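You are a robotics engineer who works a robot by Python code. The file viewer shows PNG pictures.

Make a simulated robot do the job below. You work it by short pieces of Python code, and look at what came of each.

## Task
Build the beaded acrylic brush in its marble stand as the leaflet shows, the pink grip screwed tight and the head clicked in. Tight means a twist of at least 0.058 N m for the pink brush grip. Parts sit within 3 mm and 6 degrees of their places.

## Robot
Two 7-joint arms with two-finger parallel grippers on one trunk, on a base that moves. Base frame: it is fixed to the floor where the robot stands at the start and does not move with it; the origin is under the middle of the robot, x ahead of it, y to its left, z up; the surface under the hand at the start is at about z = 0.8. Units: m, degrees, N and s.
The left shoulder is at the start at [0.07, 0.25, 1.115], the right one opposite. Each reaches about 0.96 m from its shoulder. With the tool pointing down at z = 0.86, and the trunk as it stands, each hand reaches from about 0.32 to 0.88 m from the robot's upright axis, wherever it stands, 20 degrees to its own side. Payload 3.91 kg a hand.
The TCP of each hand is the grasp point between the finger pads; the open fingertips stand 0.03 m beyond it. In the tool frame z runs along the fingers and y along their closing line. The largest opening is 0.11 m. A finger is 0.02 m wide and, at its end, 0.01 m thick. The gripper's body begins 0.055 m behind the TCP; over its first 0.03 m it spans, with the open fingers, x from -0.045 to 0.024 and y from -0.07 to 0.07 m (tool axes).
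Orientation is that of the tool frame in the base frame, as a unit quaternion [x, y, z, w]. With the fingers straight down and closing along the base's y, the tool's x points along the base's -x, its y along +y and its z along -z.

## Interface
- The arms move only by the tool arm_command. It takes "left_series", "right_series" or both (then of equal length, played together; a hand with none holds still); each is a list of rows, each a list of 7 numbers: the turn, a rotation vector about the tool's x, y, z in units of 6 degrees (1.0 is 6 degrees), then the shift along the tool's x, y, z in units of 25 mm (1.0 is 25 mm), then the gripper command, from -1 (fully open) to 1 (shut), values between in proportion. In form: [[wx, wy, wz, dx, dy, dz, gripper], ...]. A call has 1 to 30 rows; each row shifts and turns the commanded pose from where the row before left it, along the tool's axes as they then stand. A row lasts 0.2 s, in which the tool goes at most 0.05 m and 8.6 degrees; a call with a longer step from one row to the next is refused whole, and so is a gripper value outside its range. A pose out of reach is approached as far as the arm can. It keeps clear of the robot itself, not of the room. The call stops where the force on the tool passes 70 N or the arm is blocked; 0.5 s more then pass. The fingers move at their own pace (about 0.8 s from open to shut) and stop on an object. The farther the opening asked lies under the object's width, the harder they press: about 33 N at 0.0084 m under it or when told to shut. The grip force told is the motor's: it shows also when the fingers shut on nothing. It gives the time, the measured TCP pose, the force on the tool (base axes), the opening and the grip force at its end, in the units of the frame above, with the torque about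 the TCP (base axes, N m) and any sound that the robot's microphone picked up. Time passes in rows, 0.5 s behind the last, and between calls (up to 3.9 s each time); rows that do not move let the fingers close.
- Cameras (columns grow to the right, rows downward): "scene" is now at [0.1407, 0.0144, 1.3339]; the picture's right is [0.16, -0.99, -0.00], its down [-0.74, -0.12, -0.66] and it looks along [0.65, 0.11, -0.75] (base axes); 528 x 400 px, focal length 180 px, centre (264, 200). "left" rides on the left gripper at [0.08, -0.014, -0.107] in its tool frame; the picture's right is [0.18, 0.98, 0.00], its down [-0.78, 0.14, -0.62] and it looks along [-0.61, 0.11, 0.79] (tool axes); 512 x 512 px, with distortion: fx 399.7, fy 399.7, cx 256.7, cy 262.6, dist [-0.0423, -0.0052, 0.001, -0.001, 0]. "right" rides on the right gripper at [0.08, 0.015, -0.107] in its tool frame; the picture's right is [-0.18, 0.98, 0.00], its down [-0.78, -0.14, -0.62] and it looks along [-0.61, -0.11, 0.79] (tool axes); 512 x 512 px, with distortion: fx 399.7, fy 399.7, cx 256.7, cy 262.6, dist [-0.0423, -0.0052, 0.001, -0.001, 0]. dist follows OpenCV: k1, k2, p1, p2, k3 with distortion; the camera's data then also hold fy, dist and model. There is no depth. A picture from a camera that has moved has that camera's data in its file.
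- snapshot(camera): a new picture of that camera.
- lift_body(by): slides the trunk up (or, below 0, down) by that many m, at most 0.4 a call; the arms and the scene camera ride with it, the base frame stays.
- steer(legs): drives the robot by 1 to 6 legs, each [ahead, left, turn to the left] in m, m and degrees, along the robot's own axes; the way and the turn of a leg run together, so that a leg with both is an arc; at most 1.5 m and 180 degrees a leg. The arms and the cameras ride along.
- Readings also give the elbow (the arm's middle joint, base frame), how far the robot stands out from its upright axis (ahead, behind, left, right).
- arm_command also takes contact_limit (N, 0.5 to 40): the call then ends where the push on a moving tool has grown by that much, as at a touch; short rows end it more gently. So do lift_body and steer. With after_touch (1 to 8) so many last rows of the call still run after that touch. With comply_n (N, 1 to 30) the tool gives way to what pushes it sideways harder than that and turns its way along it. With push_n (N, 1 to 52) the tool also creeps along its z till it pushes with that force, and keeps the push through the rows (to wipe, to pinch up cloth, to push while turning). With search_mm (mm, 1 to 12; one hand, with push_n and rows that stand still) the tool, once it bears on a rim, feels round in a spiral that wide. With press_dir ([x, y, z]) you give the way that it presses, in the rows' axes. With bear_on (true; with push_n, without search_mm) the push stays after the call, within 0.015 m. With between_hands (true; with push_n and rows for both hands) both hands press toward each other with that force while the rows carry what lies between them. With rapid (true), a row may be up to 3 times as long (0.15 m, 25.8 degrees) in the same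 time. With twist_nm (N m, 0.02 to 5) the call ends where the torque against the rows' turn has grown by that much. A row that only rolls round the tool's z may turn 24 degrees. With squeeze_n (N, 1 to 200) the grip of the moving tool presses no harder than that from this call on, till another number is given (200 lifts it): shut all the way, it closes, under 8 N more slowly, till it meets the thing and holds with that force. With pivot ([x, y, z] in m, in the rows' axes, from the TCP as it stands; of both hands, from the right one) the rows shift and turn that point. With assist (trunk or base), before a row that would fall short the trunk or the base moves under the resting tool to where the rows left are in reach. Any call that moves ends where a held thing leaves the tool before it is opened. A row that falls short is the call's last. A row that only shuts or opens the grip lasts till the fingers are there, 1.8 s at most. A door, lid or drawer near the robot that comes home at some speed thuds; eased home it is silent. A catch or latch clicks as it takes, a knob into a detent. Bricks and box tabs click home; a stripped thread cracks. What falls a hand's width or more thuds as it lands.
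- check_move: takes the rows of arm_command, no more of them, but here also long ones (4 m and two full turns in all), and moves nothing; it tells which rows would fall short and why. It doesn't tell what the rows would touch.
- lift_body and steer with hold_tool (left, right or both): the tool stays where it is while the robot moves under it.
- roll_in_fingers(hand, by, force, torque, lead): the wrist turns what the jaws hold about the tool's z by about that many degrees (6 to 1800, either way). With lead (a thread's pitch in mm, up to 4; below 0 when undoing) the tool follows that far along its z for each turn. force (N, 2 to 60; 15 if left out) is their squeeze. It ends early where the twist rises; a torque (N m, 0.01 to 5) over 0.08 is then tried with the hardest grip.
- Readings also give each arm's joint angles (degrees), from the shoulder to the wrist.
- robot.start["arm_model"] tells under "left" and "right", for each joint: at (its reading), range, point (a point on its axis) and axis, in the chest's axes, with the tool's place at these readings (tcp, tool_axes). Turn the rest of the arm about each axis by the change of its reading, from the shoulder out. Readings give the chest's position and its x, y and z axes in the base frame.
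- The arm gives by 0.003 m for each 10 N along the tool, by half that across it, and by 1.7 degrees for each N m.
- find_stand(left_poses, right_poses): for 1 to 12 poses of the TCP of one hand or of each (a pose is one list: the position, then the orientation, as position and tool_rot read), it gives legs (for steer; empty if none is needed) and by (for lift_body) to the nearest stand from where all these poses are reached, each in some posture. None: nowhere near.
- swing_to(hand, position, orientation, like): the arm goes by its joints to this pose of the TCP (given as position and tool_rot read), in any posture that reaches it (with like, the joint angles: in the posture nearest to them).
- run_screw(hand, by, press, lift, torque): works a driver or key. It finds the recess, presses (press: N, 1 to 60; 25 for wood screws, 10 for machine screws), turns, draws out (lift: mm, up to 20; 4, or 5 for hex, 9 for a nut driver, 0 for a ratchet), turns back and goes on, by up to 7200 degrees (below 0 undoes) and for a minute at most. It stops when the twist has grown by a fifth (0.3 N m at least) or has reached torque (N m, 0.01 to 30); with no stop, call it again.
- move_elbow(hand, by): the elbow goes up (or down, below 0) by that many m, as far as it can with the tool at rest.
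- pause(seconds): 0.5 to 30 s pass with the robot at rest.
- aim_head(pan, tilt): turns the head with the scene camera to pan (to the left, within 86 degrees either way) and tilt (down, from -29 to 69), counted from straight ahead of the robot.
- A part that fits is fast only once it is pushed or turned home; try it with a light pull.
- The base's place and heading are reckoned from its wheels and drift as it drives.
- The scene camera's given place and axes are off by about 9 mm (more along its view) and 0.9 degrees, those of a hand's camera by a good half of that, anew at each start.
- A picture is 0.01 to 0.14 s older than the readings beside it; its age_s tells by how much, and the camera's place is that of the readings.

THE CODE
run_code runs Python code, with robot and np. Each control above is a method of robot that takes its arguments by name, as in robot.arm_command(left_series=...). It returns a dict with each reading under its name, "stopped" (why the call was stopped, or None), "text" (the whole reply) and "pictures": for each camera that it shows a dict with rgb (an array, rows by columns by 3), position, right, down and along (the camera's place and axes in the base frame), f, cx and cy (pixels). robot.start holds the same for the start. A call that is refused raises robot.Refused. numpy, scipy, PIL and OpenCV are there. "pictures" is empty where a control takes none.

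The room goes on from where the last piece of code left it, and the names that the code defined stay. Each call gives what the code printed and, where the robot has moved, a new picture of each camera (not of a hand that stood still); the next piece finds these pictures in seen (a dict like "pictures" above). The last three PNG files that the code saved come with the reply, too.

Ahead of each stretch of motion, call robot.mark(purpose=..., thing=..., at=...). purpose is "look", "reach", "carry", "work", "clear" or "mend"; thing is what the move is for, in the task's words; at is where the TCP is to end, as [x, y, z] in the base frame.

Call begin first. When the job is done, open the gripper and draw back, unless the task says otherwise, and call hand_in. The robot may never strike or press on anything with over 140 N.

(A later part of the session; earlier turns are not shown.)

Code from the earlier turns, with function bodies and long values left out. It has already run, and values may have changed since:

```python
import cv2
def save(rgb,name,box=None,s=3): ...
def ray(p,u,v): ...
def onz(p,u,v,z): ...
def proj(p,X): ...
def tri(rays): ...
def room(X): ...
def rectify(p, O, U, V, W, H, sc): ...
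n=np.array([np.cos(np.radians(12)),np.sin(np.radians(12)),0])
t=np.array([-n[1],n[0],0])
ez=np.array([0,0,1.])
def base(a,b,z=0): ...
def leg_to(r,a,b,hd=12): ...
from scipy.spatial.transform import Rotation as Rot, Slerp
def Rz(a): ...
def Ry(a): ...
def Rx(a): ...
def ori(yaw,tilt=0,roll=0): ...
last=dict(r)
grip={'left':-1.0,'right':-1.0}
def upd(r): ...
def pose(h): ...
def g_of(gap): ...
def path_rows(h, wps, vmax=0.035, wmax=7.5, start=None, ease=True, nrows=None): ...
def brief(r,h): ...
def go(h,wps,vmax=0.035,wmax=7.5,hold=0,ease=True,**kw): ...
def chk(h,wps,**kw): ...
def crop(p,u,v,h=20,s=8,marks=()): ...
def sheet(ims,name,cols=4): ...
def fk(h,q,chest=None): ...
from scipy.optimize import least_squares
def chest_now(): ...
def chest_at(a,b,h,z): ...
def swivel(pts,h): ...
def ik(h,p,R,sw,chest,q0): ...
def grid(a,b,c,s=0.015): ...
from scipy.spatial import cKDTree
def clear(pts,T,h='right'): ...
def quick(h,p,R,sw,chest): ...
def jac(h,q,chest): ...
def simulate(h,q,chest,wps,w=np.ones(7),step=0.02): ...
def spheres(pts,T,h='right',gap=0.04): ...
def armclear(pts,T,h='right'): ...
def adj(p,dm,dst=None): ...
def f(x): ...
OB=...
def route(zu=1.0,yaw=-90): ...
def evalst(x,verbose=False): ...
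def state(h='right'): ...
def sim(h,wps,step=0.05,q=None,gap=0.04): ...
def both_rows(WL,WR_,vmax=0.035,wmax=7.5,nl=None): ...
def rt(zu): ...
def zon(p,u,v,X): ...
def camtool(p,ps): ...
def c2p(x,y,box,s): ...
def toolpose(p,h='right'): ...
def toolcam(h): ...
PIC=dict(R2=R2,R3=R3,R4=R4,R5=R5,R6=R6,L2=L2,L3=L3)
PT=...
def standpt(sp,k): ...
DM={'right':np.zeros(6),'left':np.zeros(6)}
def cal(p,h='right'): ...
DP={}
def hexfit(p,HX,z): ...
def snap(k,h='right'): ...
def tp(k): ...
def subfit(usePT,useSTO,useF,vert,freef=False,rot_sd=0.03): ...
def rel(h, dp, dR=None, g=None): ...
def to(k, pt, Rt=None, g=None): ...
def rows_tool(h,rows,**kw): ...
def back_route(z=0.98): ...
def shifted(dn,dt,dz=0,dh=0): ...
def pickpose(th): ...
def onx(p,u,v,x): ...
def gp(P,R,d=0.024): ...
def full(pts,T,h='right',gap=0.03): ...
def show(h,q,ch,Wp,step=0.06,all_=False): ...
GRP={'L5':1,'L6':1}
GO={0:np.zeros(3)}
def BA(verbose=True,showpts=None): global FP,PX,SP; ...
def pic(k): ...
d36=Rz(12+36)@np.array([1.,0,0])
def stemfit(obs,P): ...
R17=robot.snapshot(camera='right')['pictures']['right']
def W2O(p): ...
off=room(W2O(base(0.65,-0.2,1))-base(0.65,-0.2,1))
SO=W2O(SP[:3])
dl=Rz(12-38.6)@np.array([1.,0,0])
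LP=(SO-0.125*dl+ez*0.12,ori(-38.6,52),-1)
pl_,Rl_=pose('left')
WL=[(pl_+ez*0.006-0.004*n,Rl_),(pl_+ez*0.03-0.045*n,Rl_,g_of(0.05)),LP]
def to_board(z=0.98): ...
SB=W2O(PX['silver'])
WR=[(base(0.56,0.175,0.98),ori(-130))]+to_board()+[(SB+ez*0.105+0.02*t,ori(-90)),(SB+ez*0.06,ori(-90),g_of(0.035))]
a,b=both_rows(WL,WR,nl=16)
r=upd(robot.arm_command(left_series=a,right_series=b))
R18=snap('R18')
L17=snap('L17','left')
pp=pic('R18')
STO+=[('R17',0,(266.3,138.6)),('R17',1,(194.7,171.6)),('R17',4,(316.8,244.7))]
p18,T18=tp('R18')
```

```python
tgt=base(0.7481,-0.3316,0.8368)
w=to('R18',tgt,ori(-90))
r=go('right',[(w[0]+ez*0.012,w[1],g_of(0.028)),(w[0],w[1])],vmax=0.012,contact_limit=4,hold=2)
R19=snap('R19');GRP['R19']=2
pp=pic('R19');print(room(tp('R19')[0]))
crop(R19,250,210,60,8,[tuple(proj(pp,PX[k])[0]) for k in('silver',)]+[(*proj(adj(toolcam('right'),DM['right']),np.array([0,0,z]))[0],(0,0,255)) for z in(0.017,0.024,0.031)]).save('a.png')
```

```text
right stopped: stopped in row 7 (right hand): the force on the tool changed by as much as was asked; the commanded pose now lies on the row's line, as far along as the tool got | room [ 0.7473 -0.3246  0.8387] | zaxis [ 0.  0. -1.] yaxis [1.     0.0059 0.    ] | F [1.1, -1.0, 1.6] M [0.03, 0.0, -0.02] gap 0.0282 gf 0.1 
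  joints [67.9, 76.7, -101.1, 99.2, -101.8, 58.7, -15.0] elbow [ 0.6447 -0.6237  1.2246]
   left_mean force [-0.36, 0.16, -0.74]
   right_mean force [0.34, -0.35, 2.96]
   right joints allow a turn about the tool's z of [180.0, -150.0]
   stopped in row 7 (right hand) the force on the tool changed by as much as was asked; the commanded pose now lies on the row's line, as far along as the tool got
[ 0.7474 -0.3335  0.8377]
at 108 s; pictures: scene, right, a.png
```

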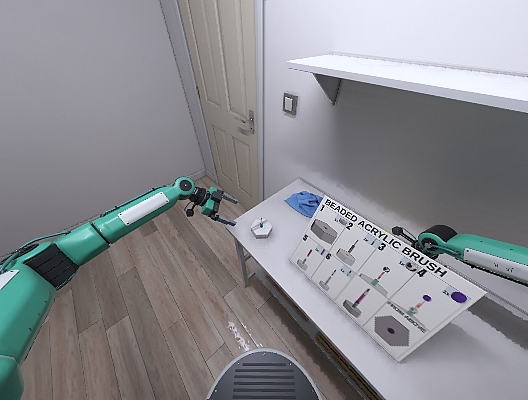

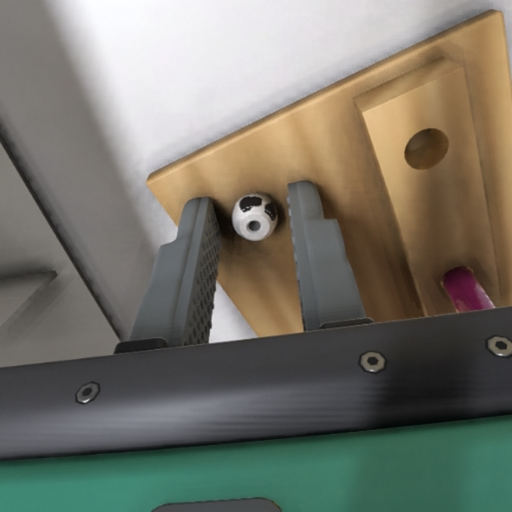

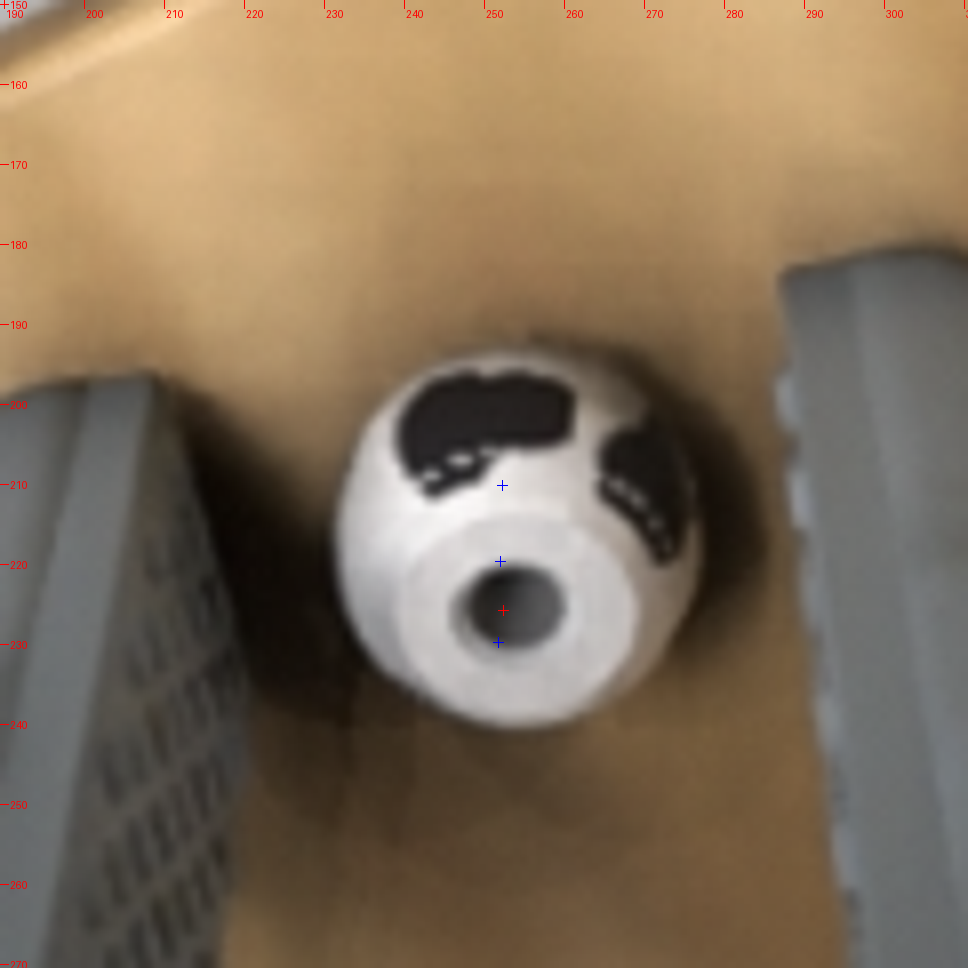

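```python
tc=adj(toolcam('right'),DM['right'])
def tz(u,v,z): return onz(tc,u,v,z)*1000
print(tz(254,226.7,0.0164),tz(254.2,217,0.0232))
r=rows_tool('right',[[0,0,0,0.6/25,0.8/25,-1.7/25,g_of(0.024)],[0,0,0,0,0,0,1]],squeeze_n=20)
R20=robot.snapshot(camera='right')['pictures']['right']
if 0.014<last['right_finger_gap']<0.02:
    robot.mark(purpose="carry",thing="silver bead",at=list(W2O(PX['gtop'])+ez*0.031))
    r=go('right',[rel('right',ez*0.06)],vmax=0.02)
R21=robot.snapshot(camera='right')['pictures']['right']
sheet([crop(R20,250,210,45,7),crop(R21,250,210,45,7)],'a.png')
```

```text
[ 1.5771  1.1015 16.4   ] [ 1.501   1.1069 23.2   ]
right stopped: None | room [ 0.7486 -0.3231  0.8385] | zaxis [-0.0059 -0.0022 -1.    ] yaxis [ 1.      0.0059 -0.0059] | F [0.1, -0.7, 0.7] M [0.03, 0.03, -0.03] gap 0.0151 gf 19.9 
  joints [68.0, 76.5, -100.9, 98.8, -101.2, 59.1, -15.6] elbow [ 0.6439 -0.6252  1.2236]
   right joints allow a turn about the tool's z of [180.0, -150.0]
right stopped: None | room [ 0.7466 -0.3243  0.8991] | zaxis [-0.0044 -0.001  -1.    ] yaxis [ 1.      0.0059 -0.0044] | F [0.1, -0.7, 0.6] M [-0.01, 0.0, 0.0] gap 0.0151 gf 21.1 
  joints [71.8, 80.6, -97.1, 104.1, -99.4, 66.6, -15.8] elbow [ 0.6353 -0.6479  1.243 ]
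   right joints allow a turn about the tool's z of [180.0, -150.0]
at 110 s; pictures: scene, right, a.png
```

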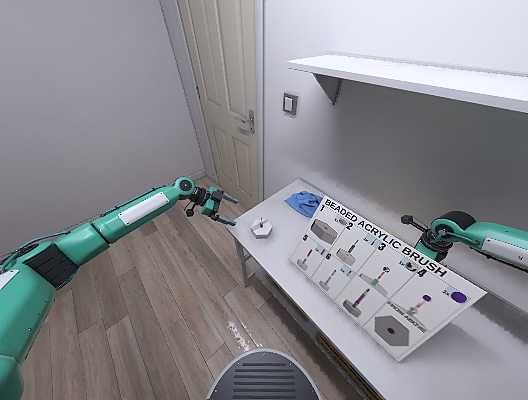

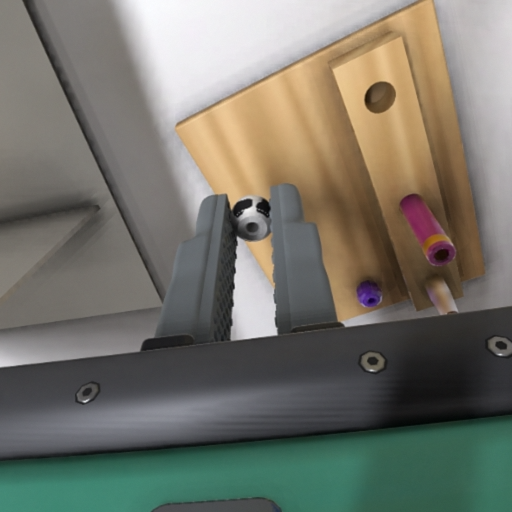

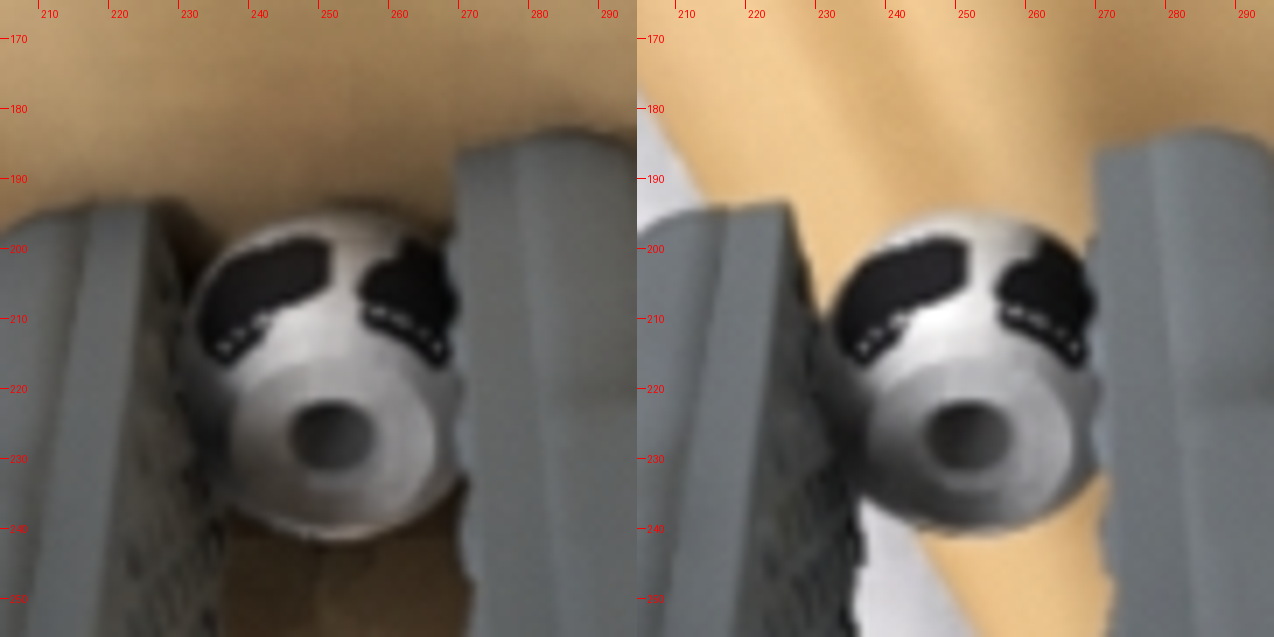

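```python
PIC['R21']=R21;GRP['R21']=2
def back_route(z=0.98): return [(W2O(base(0.76,-0.2,z)),ori(-90)),(W2O(base(0.757,-0.03,z)),ori(-90)),(W2O(base(0.73,0.07,z)),ori(-90)),(W2O(base(0.66,0.125,z+0.005)),ori(-90))]
RT=W2O(PX['rodtip'])
WR=[(W2O(base(0.752,-0.3,0.945)),ori(-90))]+back_route()+[(RT+0.035*n+ez*0.075,ori(-90)),(RT+0.003*n+ez*0.06,ori(-90)),(RT+ez*0.041,ori(-90))]
q=show('right',last['right_joint angles'],chest_now(),WR+[(RT-ez*0.01,ori(-90))]);chk('right',WR)
r=go('right',WR,vmax=0.03);state('right')
R22=snap('R22');L18=snap('L18','left');GRP['R22']=2;GRP['L18']=2
sheet([crop(R22,250,190,60,6),crop(L18,247,185,40,9)],'a.png')
```

```text
[ 0.75 -0.29  0.94] [ 75.  78. -93. 104. -98.  74. -14.] 9 [ 0.65 -0.63  1.24] {'leaf': 45, 'shelf': 80, 'wall': 72, 'brk': 138, 'table': 187}
   [ 0.76 -0.19  0.98] [ 77.  65. -88.  96. -96.  81. -10.] 3 [ 0.68 -0.55  1.23] {'leaf': 55, 'shelf': 85, 'wall': 65, 'brk': 166, 'table': 205}
   [ 0.75 -0.02  0.98] [ 79.  41. -87.  74. -97.  84.  -9.] -1 [ 0.68 -0.38  1.21] {'leaf': 65, 'shelf': 94, 'wall': 66, 'brk': 188, 'table': 222}
   [0.73 0.08 0.98] [ 80.  26. -87.  58. -97.  84.  -9.] -3 [ 0.65 -0.28  1.21] {'leaf': 57, 'shelf': 107, 'wall': 83, 'brk': 126, 'table': 222}
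   [0.66 0.13 0.99] [ 81.  18. -87.  57. -97.  85.  -2.] -4 [ 0.62 -0.23  1.21] {'leaf': 72, 'shelf': 114, 'wall': 132, 'brk': 127, 'table': 224}
   [0.51 0.17 0.97] [  79.   11.  -89.   67. -100.   85.   16.] -5 [ 0.59 -0.19  1.19] {'leaf': 64, 'shelf': 122, 'wall': 217, 'brk': 163, 'table': 210}
   [0.47 0.17 0.95] [  78.    9.  -90.   70. -100.   84.   20.] -5 [ 0.58 -0.19  1.19] {'leaf': 63, 'shelf': 149, 'wall': 265, 'brk': 259, 'table': 195}
   [0.47 0.17 0.93] [  77.    9.  -91.   69. -101.   82.   20.] -4 [ 0.58 -0.19  1.18] {'leaf': 57, 'shelf': 158, 'wall': 268, 'brk': 275, 'table': 176}
   [0.47 0.17 0.88] [  74.    7.  -94.   65. -102.   78.   18.] -3 [ 0.56 -0.18  1.16] {'leaf': 40, 'shelf': 182, 'wall': 279, 'brk': 313, 'table': 125}
every row is in reach
right stopped: None | room [0.4716 0.1636 0.9323] | zaxis [ 0.0072  0.0007 -1.    ] yaxis [ 1.     -0.0025  0.0072] | F [-0.1, -0.8, 0.0] M [-0.08, -0.03, 0.03] gap 0.0151 gf 20.6 
  joints [78.5, 9.6, -94.3, 70.5, -99.3, 80.4, 21.2] elbow [ 0.5823 -0.1891  1.1925]
   right joints allow a turn about the tool's z of [150.0, -190.0]
right swivel -1.2 elbow [ 0.5786 -0.1845  1.1919] {'leaf': 0.069, 'shelf': 0.145, 'wall': 0.265, 'brk': 0.276, 'lamp': 0.454, 'table': 0.104}
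at 116 s; pictures: scene, right, a.png
```

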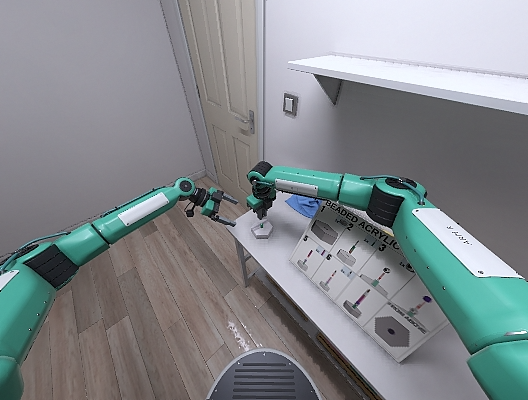

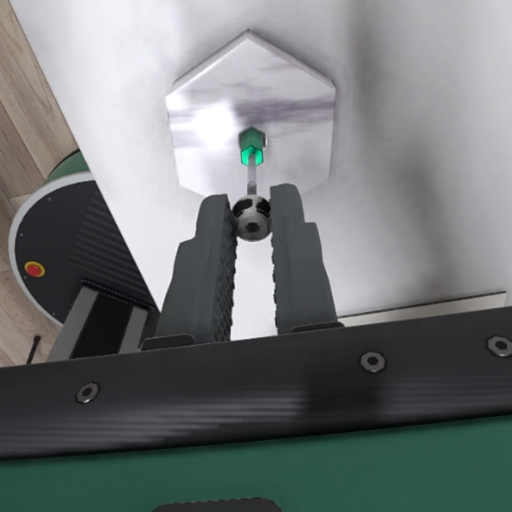

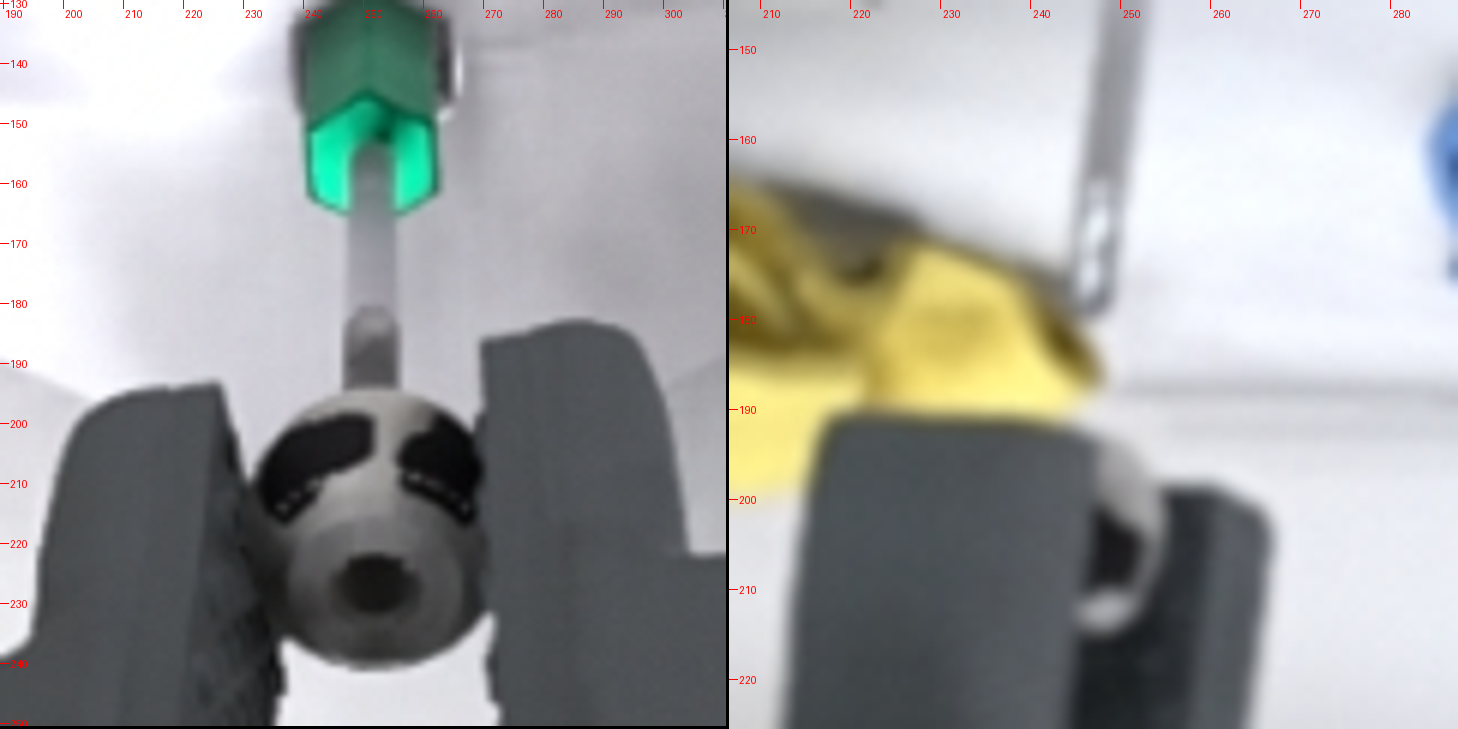

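```python
def corner(p,uv,w=4):
    g=cv2.cvtColor(np.ascontiguousarray(p['rgb']).astype(np.uint8),cv2.COLOR_RGB2GRAY).astype(np.float32)
    return cv2.cornerSubPix(g,np.array([[uv]],np.float32),(w,w),(-1,-1),(3,40,0.01))[0,0]
ims=[]
for k in('R22','L18'):
    pp=pic(k)
    for i in(0,1,2,3,4,5):
        uv=proj(pp,standpt(SP,i))[0];ims.append(crop(PIC[k],*uv,9,12,[tuple(uv)]));print(k,i,uv)
sheet(ims,'a.png',6)
crop(L18,245,203,26,16).save('b.png')
```

```text
R22 0 [333.9292  89.5627]
R22 1 [245.3007  37.4355]
R22 2 [162.4385  96.0754]
R22 3 [177.4476 185.142 ]
R22 4 [253.832  219.4109]
R22 5 [327.1936 179.9849]
L18 0 [311.1795 114.8846]
L18 1 [329.2391  87.4599]
L18 2 [268.6661  55.5137]
L18 3 [195.7008  63.0029]
L18 4 [199.042  95.219]
L18 5 [252.9023 116.6323]
at 116 s; pictures: a.png, b.png
```

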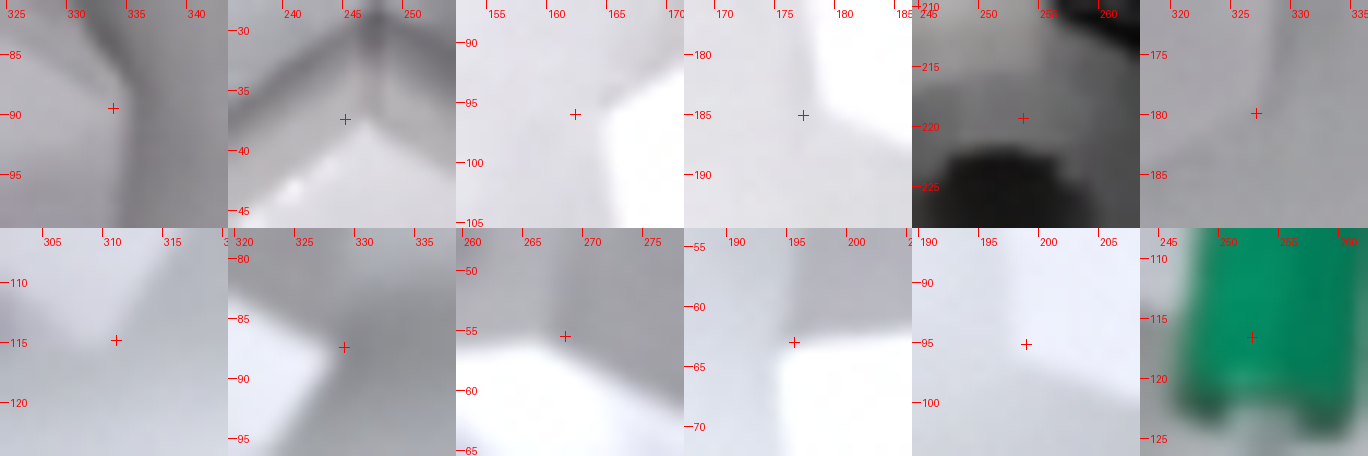

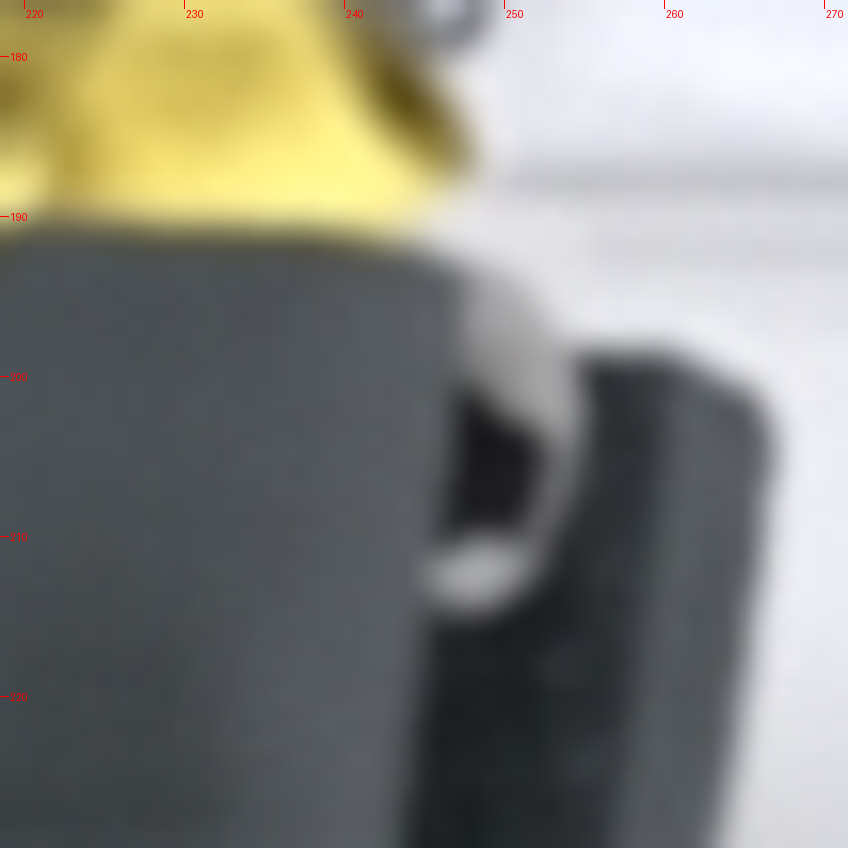

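```python
def pin(k,obs,sd=(0.001,0.0025)):
    h='right' if k[0]=='R' else 'left'
    def cam(x): return adj(PIC[k],DM[h]+x,GO[GRP[k]])
    def f(x): 
        c=cam(x);return np.r_[np.concatenate([(proj(c,X)[0]-uv)/0.5 for X,uv in obs]),x[:3]/sd[0],x[3:]/sd[1]]
    s=least_squares(f,np.zeros(6),x_scale=[1e-3]*6);DP[k]=s.x
    print(k,'pin',np.round(s.x[:3]*1000,1),np.round(np.degrees(s.x[3:]),2),'res',np.round(s.fun[:-6]*.5,1))
    return pic(k)
sv=lambda i:standpt(SP,i)
pR=pin('R22',[(sv(0),(335.8,89.5)),(sv(1),(247.2,37.3)),(sv(2),(164.3,96)),(sv(3),(179,185)),(sv(5),(328.3,180.3)),(PX['gtop'],(251.5,156.2))])
pLc=pin('L18',[(sv(0),(309.7,115.6)),(sv(1),(328.3,87.6)),(sv(2),(266.7,56)),(sv(3),(194.4,63.7)),(sv(4),(198,96.3)),(PX['rodtip'],(246.6,179.5))])
p22,T22=tp('R22')
print('rod tip in tool',T22.T@(PX['rodtip']-p22)*1000,'px',proj(pR,PX['rodtip']),proj(pR,PX['rodtip']-0.01*ez),'tool z',room(T22[:,2]))
o,d=ray(tc,252.3,217.7);print('bead centre in tool (z 23.7)',tz(252.3,217.7,0.0237),'top',tz(252,228,0.0169))
bc=p22+T22@tz(252.3,217.7,0.0237)/1000;dep=(bc-pLc['position'])@pLc['along'];rb=23.3/399.7*np.linalg.norm(bc-pR['position'])/1.012;print('radius',rb,rb/dep*399.7,proj(pLc,bc))
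X,e=tri([ray(pR,252.3,217.7),ray(pLc,255.2-rb/dep*399.7*1.0,202)]);print('tri',room(X-PX['rodtip'])*1000,e,'mono',room(bc-PX['rodtip'])*1000)
for sx,sy in((1,1),(1,-1)): print(proj(pLc,p22+T22@np.array([sx*FP[1],sy*(0.0151/2+FP[0]),FP[2]])))
```

```text
R22 pin [-0.7  0.1 -0. ] [ 0.01 -0.03 -0.06] res [-0.2  0.1 -0.   0.1 -0.1 -0.1 -0.1  0.   0.3 -0.3 -0.   0.1]
L18 pin [ 0.6  0.4 -0.6] [0.06 0.01 0.1 ] res [ 0.3 -0.5 -0.5  0.1  0.5 -0.   0.1 -0.1  0.1 -0.6 -0.4  1. ]
rod tip in tool [ 1.0968 -0.5517 40.3495] px [[250.7303 196.5185]] [[250.8955 185.3036]] tool z [ 0.0076 -0.0008 -1.    ]
bead centre in tool (z 23.7) [ 1.0259  0.2885 23.7   ] top [ 0.8394  0.2227 16.9   ]
radius 0.008705392172593678 12.641531698264764 [[243.5115 204.5944]]
tri [ 0.5182 -1.0733 14.929 ] [np.float64(2.3668606067563978e-05), np.float64(2.366860606739048e-05)] mono [ 0.7128 -0.0654 16.6555]
[[261.4977 198.1061]]
[[248.3224 192.516 ]]
at 116 s; pictures: none, as the robot has not moved
```

```python
bT_=np.array([0.0010,0.0003,0.0237]);Rn=ori(-90)
bc_now=PX['rodtip']+base(0.0006,-0.0006,0.016)
dR=Rn@T22.T
dp=base(-0.0006,0.0006,0)+T22@bT_-Rn@bT_
r=go('right',[rel('right',dp-ez*0.005,dR),rel('right',dp-ez*0.016,dR)],vmax=0.003,contact_limit=3,ease=False)
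R23=snap('R23');L19=snap('L19','left');GRP['R23']=2;GRP['L19']=2
print(room(toolpose(R23)[0]-toolpose(R22)[0])*1000)
sheet([crop(R23,250,200,60,6),crop(L19,247,180,40,9)],'a.png')
```

```text
right stopped: None | room [0.4711 0.1675 0.9187] | zaxis [ 0.0031  0.0025 -1.    ] yaxis [1.     0.0044 0.0031] | F [0.4, 0.3, -0.4] M [-0.01, 0.03, -0.03] gap 0.0151 gf 20.8 
  joints [77.3, 9.1, -94.7, 69.0, -99.8, 79.0, 19.9] elbow [ 0.5768 -0.1875  1.1856]
   right joints allow a turn about the tool's z of [150.0, -190.0]
[ -0.2118   1.6603 -14.3144]
at 118 s; pictures: scene, right, a.png
```

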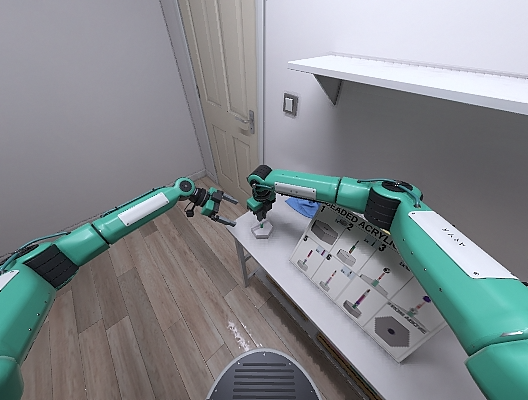

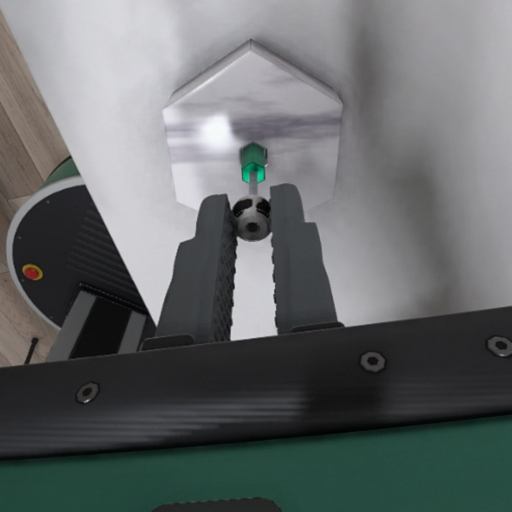

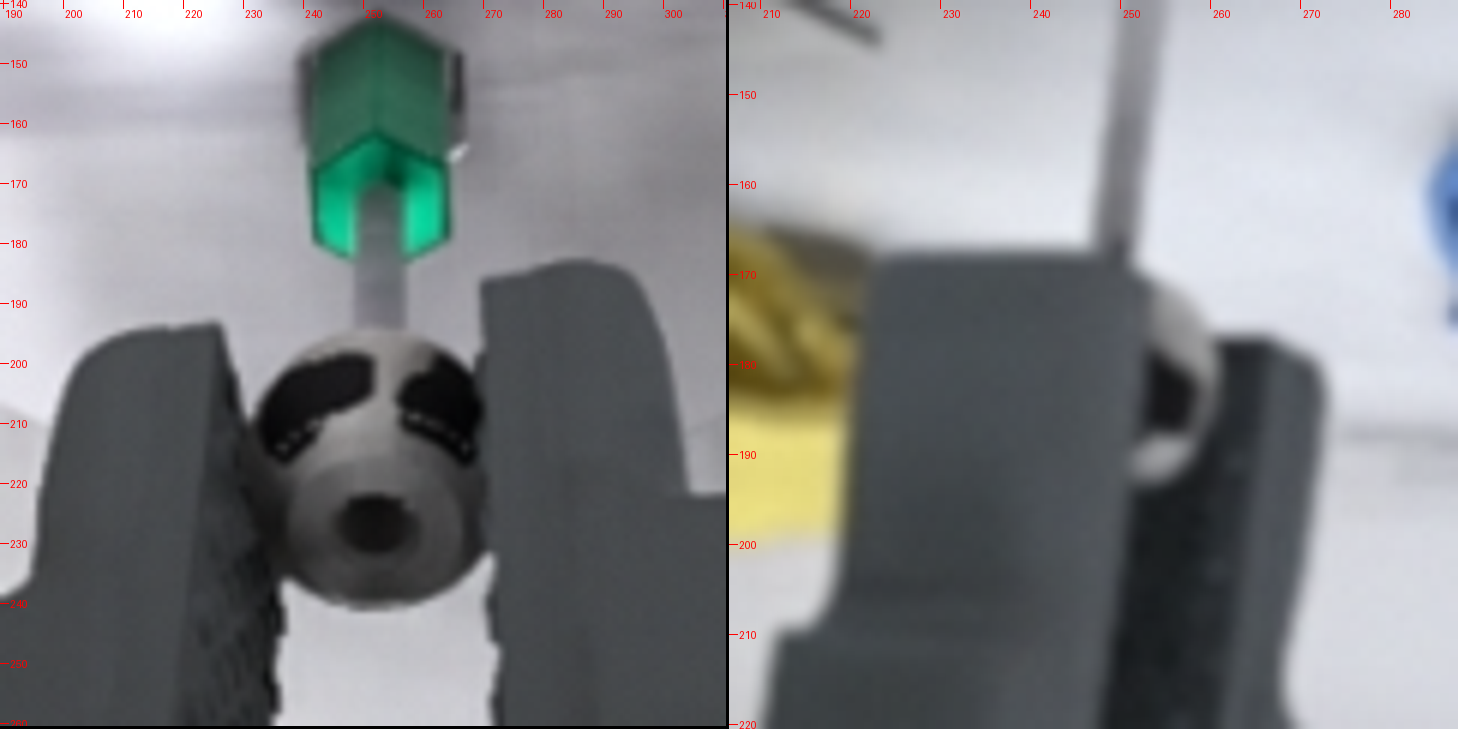

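```python
r=go('right',[rel('right',base(0,-0.0004,-0.037))],vmax=0.004,contact_limit=4,ease=False,hold=2)
R24=robot.snapshot(camera='right')['pictures']['right'];L20=robot.snapshot(camera='left')['pictures']['left']
print(room(toolpose(R24)[0]-toolpose(R22)[0])*1000)
sheet([crop(R24,250,230,60,6),crop(L20,252,135,40,9)],'a.png')
```

```text
right stopped: stopped in row 11 (right hand): the force on the tool changed by as much as was asked; the commanded pose now lies on the row's line, as far along as the tool got | room [0.4716 0.1663 0.8851] | zaxis [ 0.0018  0.0041 -1.    ] yaxis [1.     0.0087 0.0019] | F [-0.2, 0.0, 1.1] M [0.01, 0.05, 0.02] gap 0.015 gf 20.4 
  joints [74.8, 8.1, -95.8, 66.3, -101.2, 76.5, 18.8] elbow [ 0.5677 -0.1822  1.1686]
   right joints allow a turn about the tool's z of [160.0, -190.0]
   stopped in row 11 (right hand) the force on the tool changed by as much as was asked; the commanded pose now lies on the row's line, as far along as the tool got
[  0.9193   1.6789 -47.948 ]
at 121 s; pictures: scene, right, a.png
```

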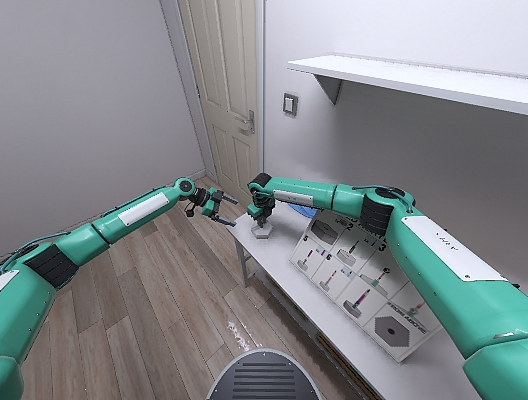

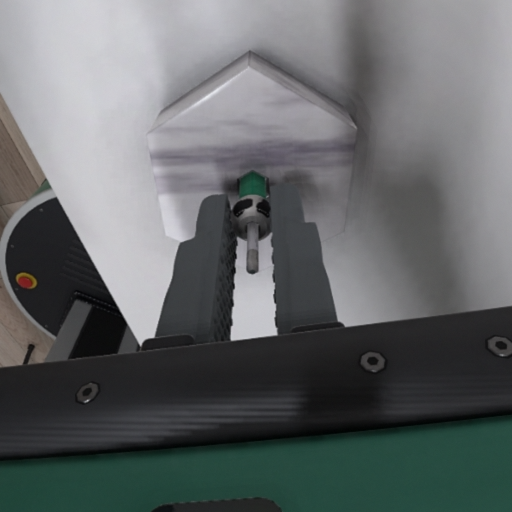

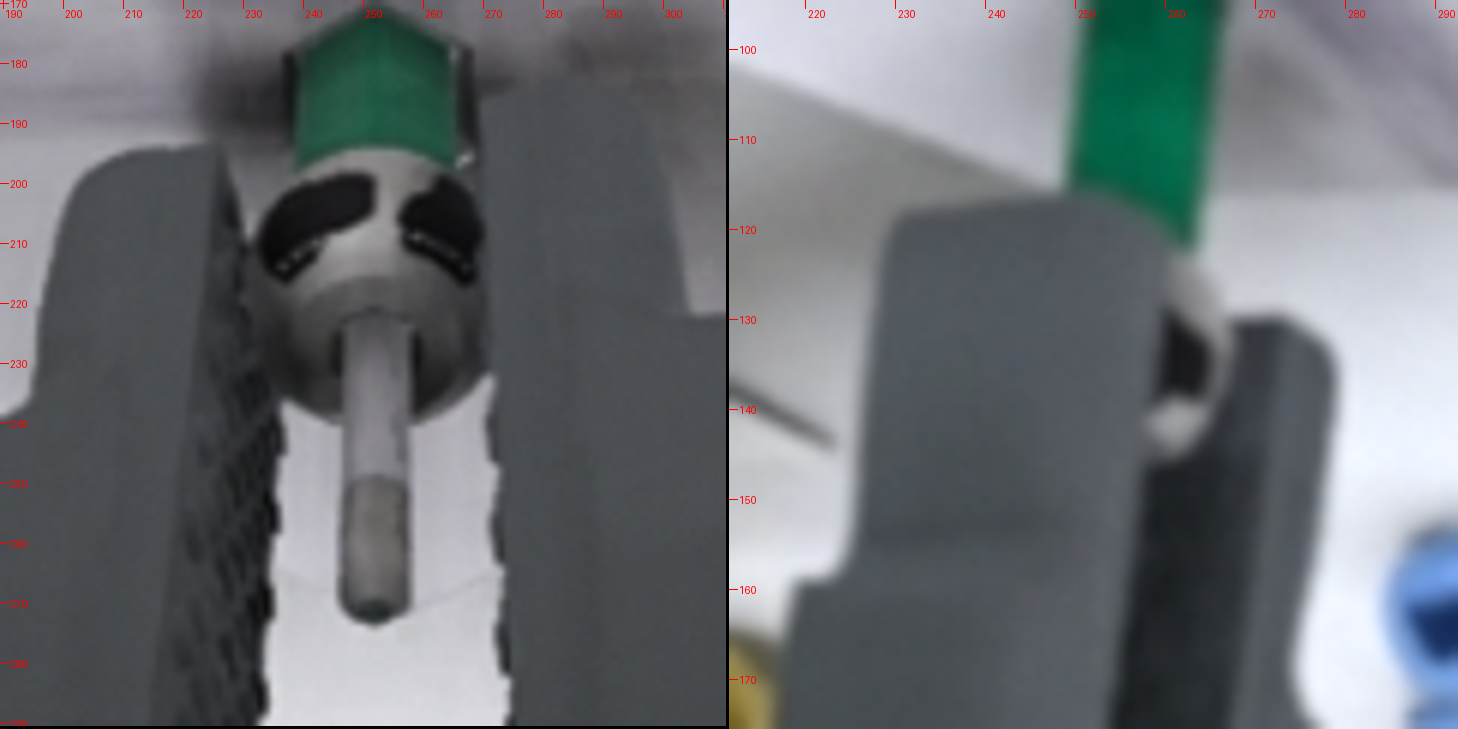

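```python
sheet([crop(R21,370,294,15,12),crop(R21,440,295,22,8),crop(R21,440,255,20,9),crop(R21,413,208,20,9),crop(R21,380,97,20,9),crop(R21,331,68,10,12),crop(R21,176,127,10,12),crop(R21,402,37,10,12)],'a.png',4)
Hh=onz(pic('R6'),311.5,286,0.8234);print(room(Hh),zon(pic('R6'),318,331,Hh),zon(pic('R6'),315.5,309,Hh))
PB=W2O(PX['purple'])
WR=[(RT+ez*0.05,ori(-90)),(RT+0.04*n+ez*0.08,ori(-90))]+[(W2O(base(0.66,0.125,0.985)),ori(-90)),(W2O(base(0.732,0.07,0.98)),ori(-88)),(W2O(base(0.76,-0.03,0.98)),ori(-80)),(W2O(base(0.775,-0.25,0.975)),ori(-40)),(PB+ez*0.13+0.03*t-0.01*n,ori(0)),(PB+ez*0.075,ori(5),g_of(0.03))]
q=show('right',last['right_joint angles'],chest_now(),WR+[(PB+ez*0.018,ori(5))]);chk('right',WR)
print(clear(*fk('right',q,chest_now())))
```

```text
[ 0.8402 -0.4283  0.8234] (np.float64(0.8721557397296886), array(0.0003)) (np.float64(0.8499343867549559), array(-0.0003))
   [0.47 0.17 0.94] [ 78.   9. -93.  70. -99.  82.  20.] -3 [ 0.58 -0.18  1.19] {'leaf': 68, 'shelf': 146, 'wall': 266, 'brk': 268, 'table': 185}
   [0.51 0.17 0.97] [ 80.  12. -91.  68. -98.  84.  15.] -3 [ 0.59 -0.19  1.21] {'leaf': 79, 'shelf': 127, 'wall': 254, 'brk': 219, 'table': 215}
   [0.66 0.13 0.99] [ 81.  19. -89.  58. -96.  84.  -2.] -2 [ 0.62 -0.23  1.22] {'leaf': 69, 'shelf': 108, 'wall': 167, 'brk': 134, 'table': 219}
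   [0.73 0.08 0.98] [ 81.  27. -89.  58. -95.  83. -12.] -1 [ 0.65 -0.28  1.22] {'leaf': 74, 'shelf': 104, 'wall': 94, 'brk': 125, 'table': 222}
   [ 0.76 -0.02  0.98] [ 81.  42. -90.  73. -95.  82. -19.] 1 [ 0.68 -0.38  1.22] {'leaf': 59, 'shelf': 94, 'wall': 65, 'brk': 152, 'table': 222}
   [ 0.77 -0.24  0.98] [ 79.  72. -92.  97. -95.  78. -65.] 6 [ 0.66 -0.59  1.24] {'leaf': 71, 'shelf': 76, 'wall': 56, 'brk': 165, 'table': 222}
   [ 0.79 -0.4   0.95] [  76.   89.  -96.  100.  -94.   70. -119.] 14 [ 0.6  -0.69  1.27] {'leaf': 67, 'shelf': 66, 'wall': 47, 'brk': 105, 'table': 215}
   [ 0.8  -0.43  0.89] [  74.   89. -102.   95.  -93.   62. -128.] 21 [ 0.61 -0.69  1.26] {'leaf': 59, 'shelf': 68, 'wall': 37, 'brk': 106, 'table': 170}
   [ 0.8  -0.43  0.84] [  71.   84. -107.   91.  -93.   54. -128.] 27 [ 0.62 -0.67  1.25] {'leaf': 61, 'shelf': 77, 'wall': 37, 'brk': 122, 'table': 123}
every row is in reach
{'leaf': 0.061, 'shelf': 0.078, 'wall': 0.037, 'brk': 0.122, 'lamp': 0.087, 'table': 0.092}
at 121 s; pictures: scene, a.png
```

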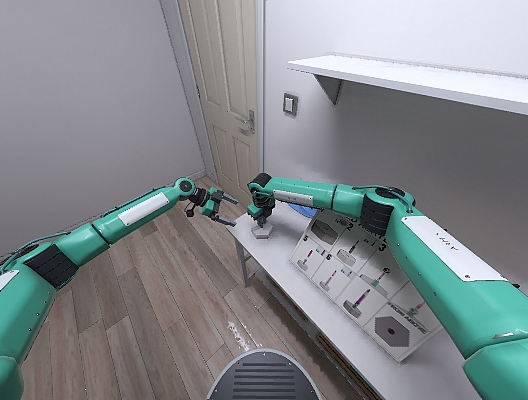

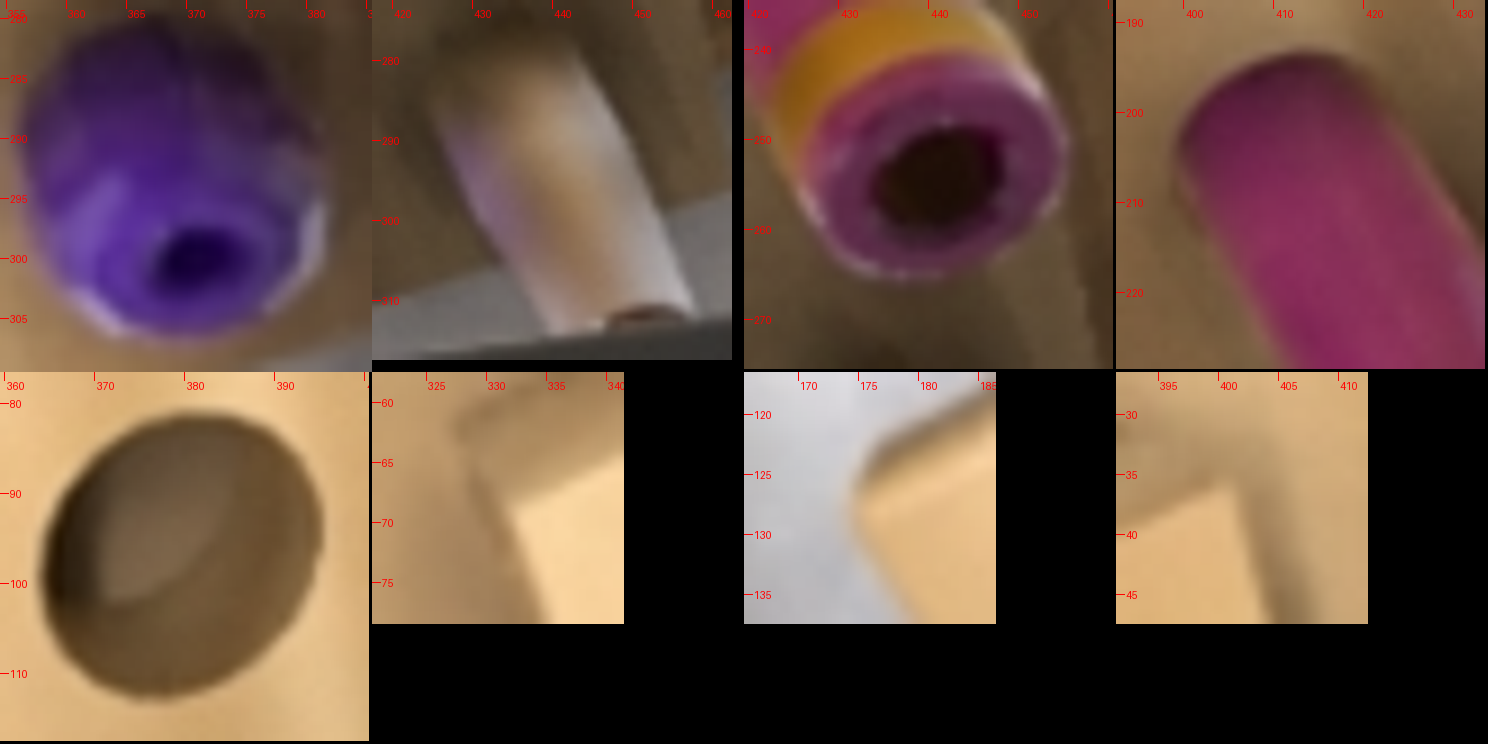

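```python
robot.mark(purpose="clear",thing="silver bead",at=list(RT+ez*0.05))
r=rows_tool('right',[[0,0,0,0,0,0,g_of(0.035)]])
L21=robot.snapshot(camera='left')['pictures']['left']
robot.mark(purpose="reach",thing="purple bead",at=list(PB+ez*0.018))
r=go('right',WR);state('right')
R25=snap('R25');GRP['R25']=2;L22=snap('L22','left');GRP['L22']=2
pp=pic('R25')
crop(R25,250,200,130,4,[tuple(proj(pp,PX[k])[0]) for k in('purple','c3','grip','ghole','shole')]).save('a.png');crop(L22,255,130,70,6).save('b.png')
```

```text
right stopped: None | room [0.4717 0.1664 0.8849] | zaxis [ 0.0031  0.0025 -1.    ] yaxis [1.     0.0059 0.0031] | F [-0.5, -1.1, 0.0] M [0.01, 0.04, 0.02] gap 0.0348 gf 0.0 
  joints [74.8, 8.1, -95.8, 66.2, -101.2, 76.6, 18.7] elbow [ 0.5677 -0.1822  1.1686]
   left_mean force [-0.22, 0.35, 0.09]
   right_mean force [0.26, 0.0, -0.2]
   right joints allow a turn about the tool's z of [160.0, -190.0]
right stopped: None | room [ 0.8015 -0.4272  0.8923] | zaxis [-0.008   0.0005 -1.    ] yaxis [-0.0856  0.9963  0.0012] | F [0.2, 0.3, 0.7] M [0.01, -0.02, -0.01] gap 0.0302 gf 0.1 
  joints [68.5, 88.7, -96.8, 96.0, -93.5, 62.0, -128.1] elbow [ 0.6079 -0.6893  1.2613]
   right joints allow a turn about the tool's z of [300.0, -40.0]
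right swivel 20.2 elbow [ 0.6059 -0.6941  1.26  ] {'leaf': 0.059, 'shelf': 0.071, 'wall': 0.04, 'brk': 0.106, 'lamp': 0.067, 'table': 0.112}
at 128 s; pictures: scene, right, a.png, b.png
```

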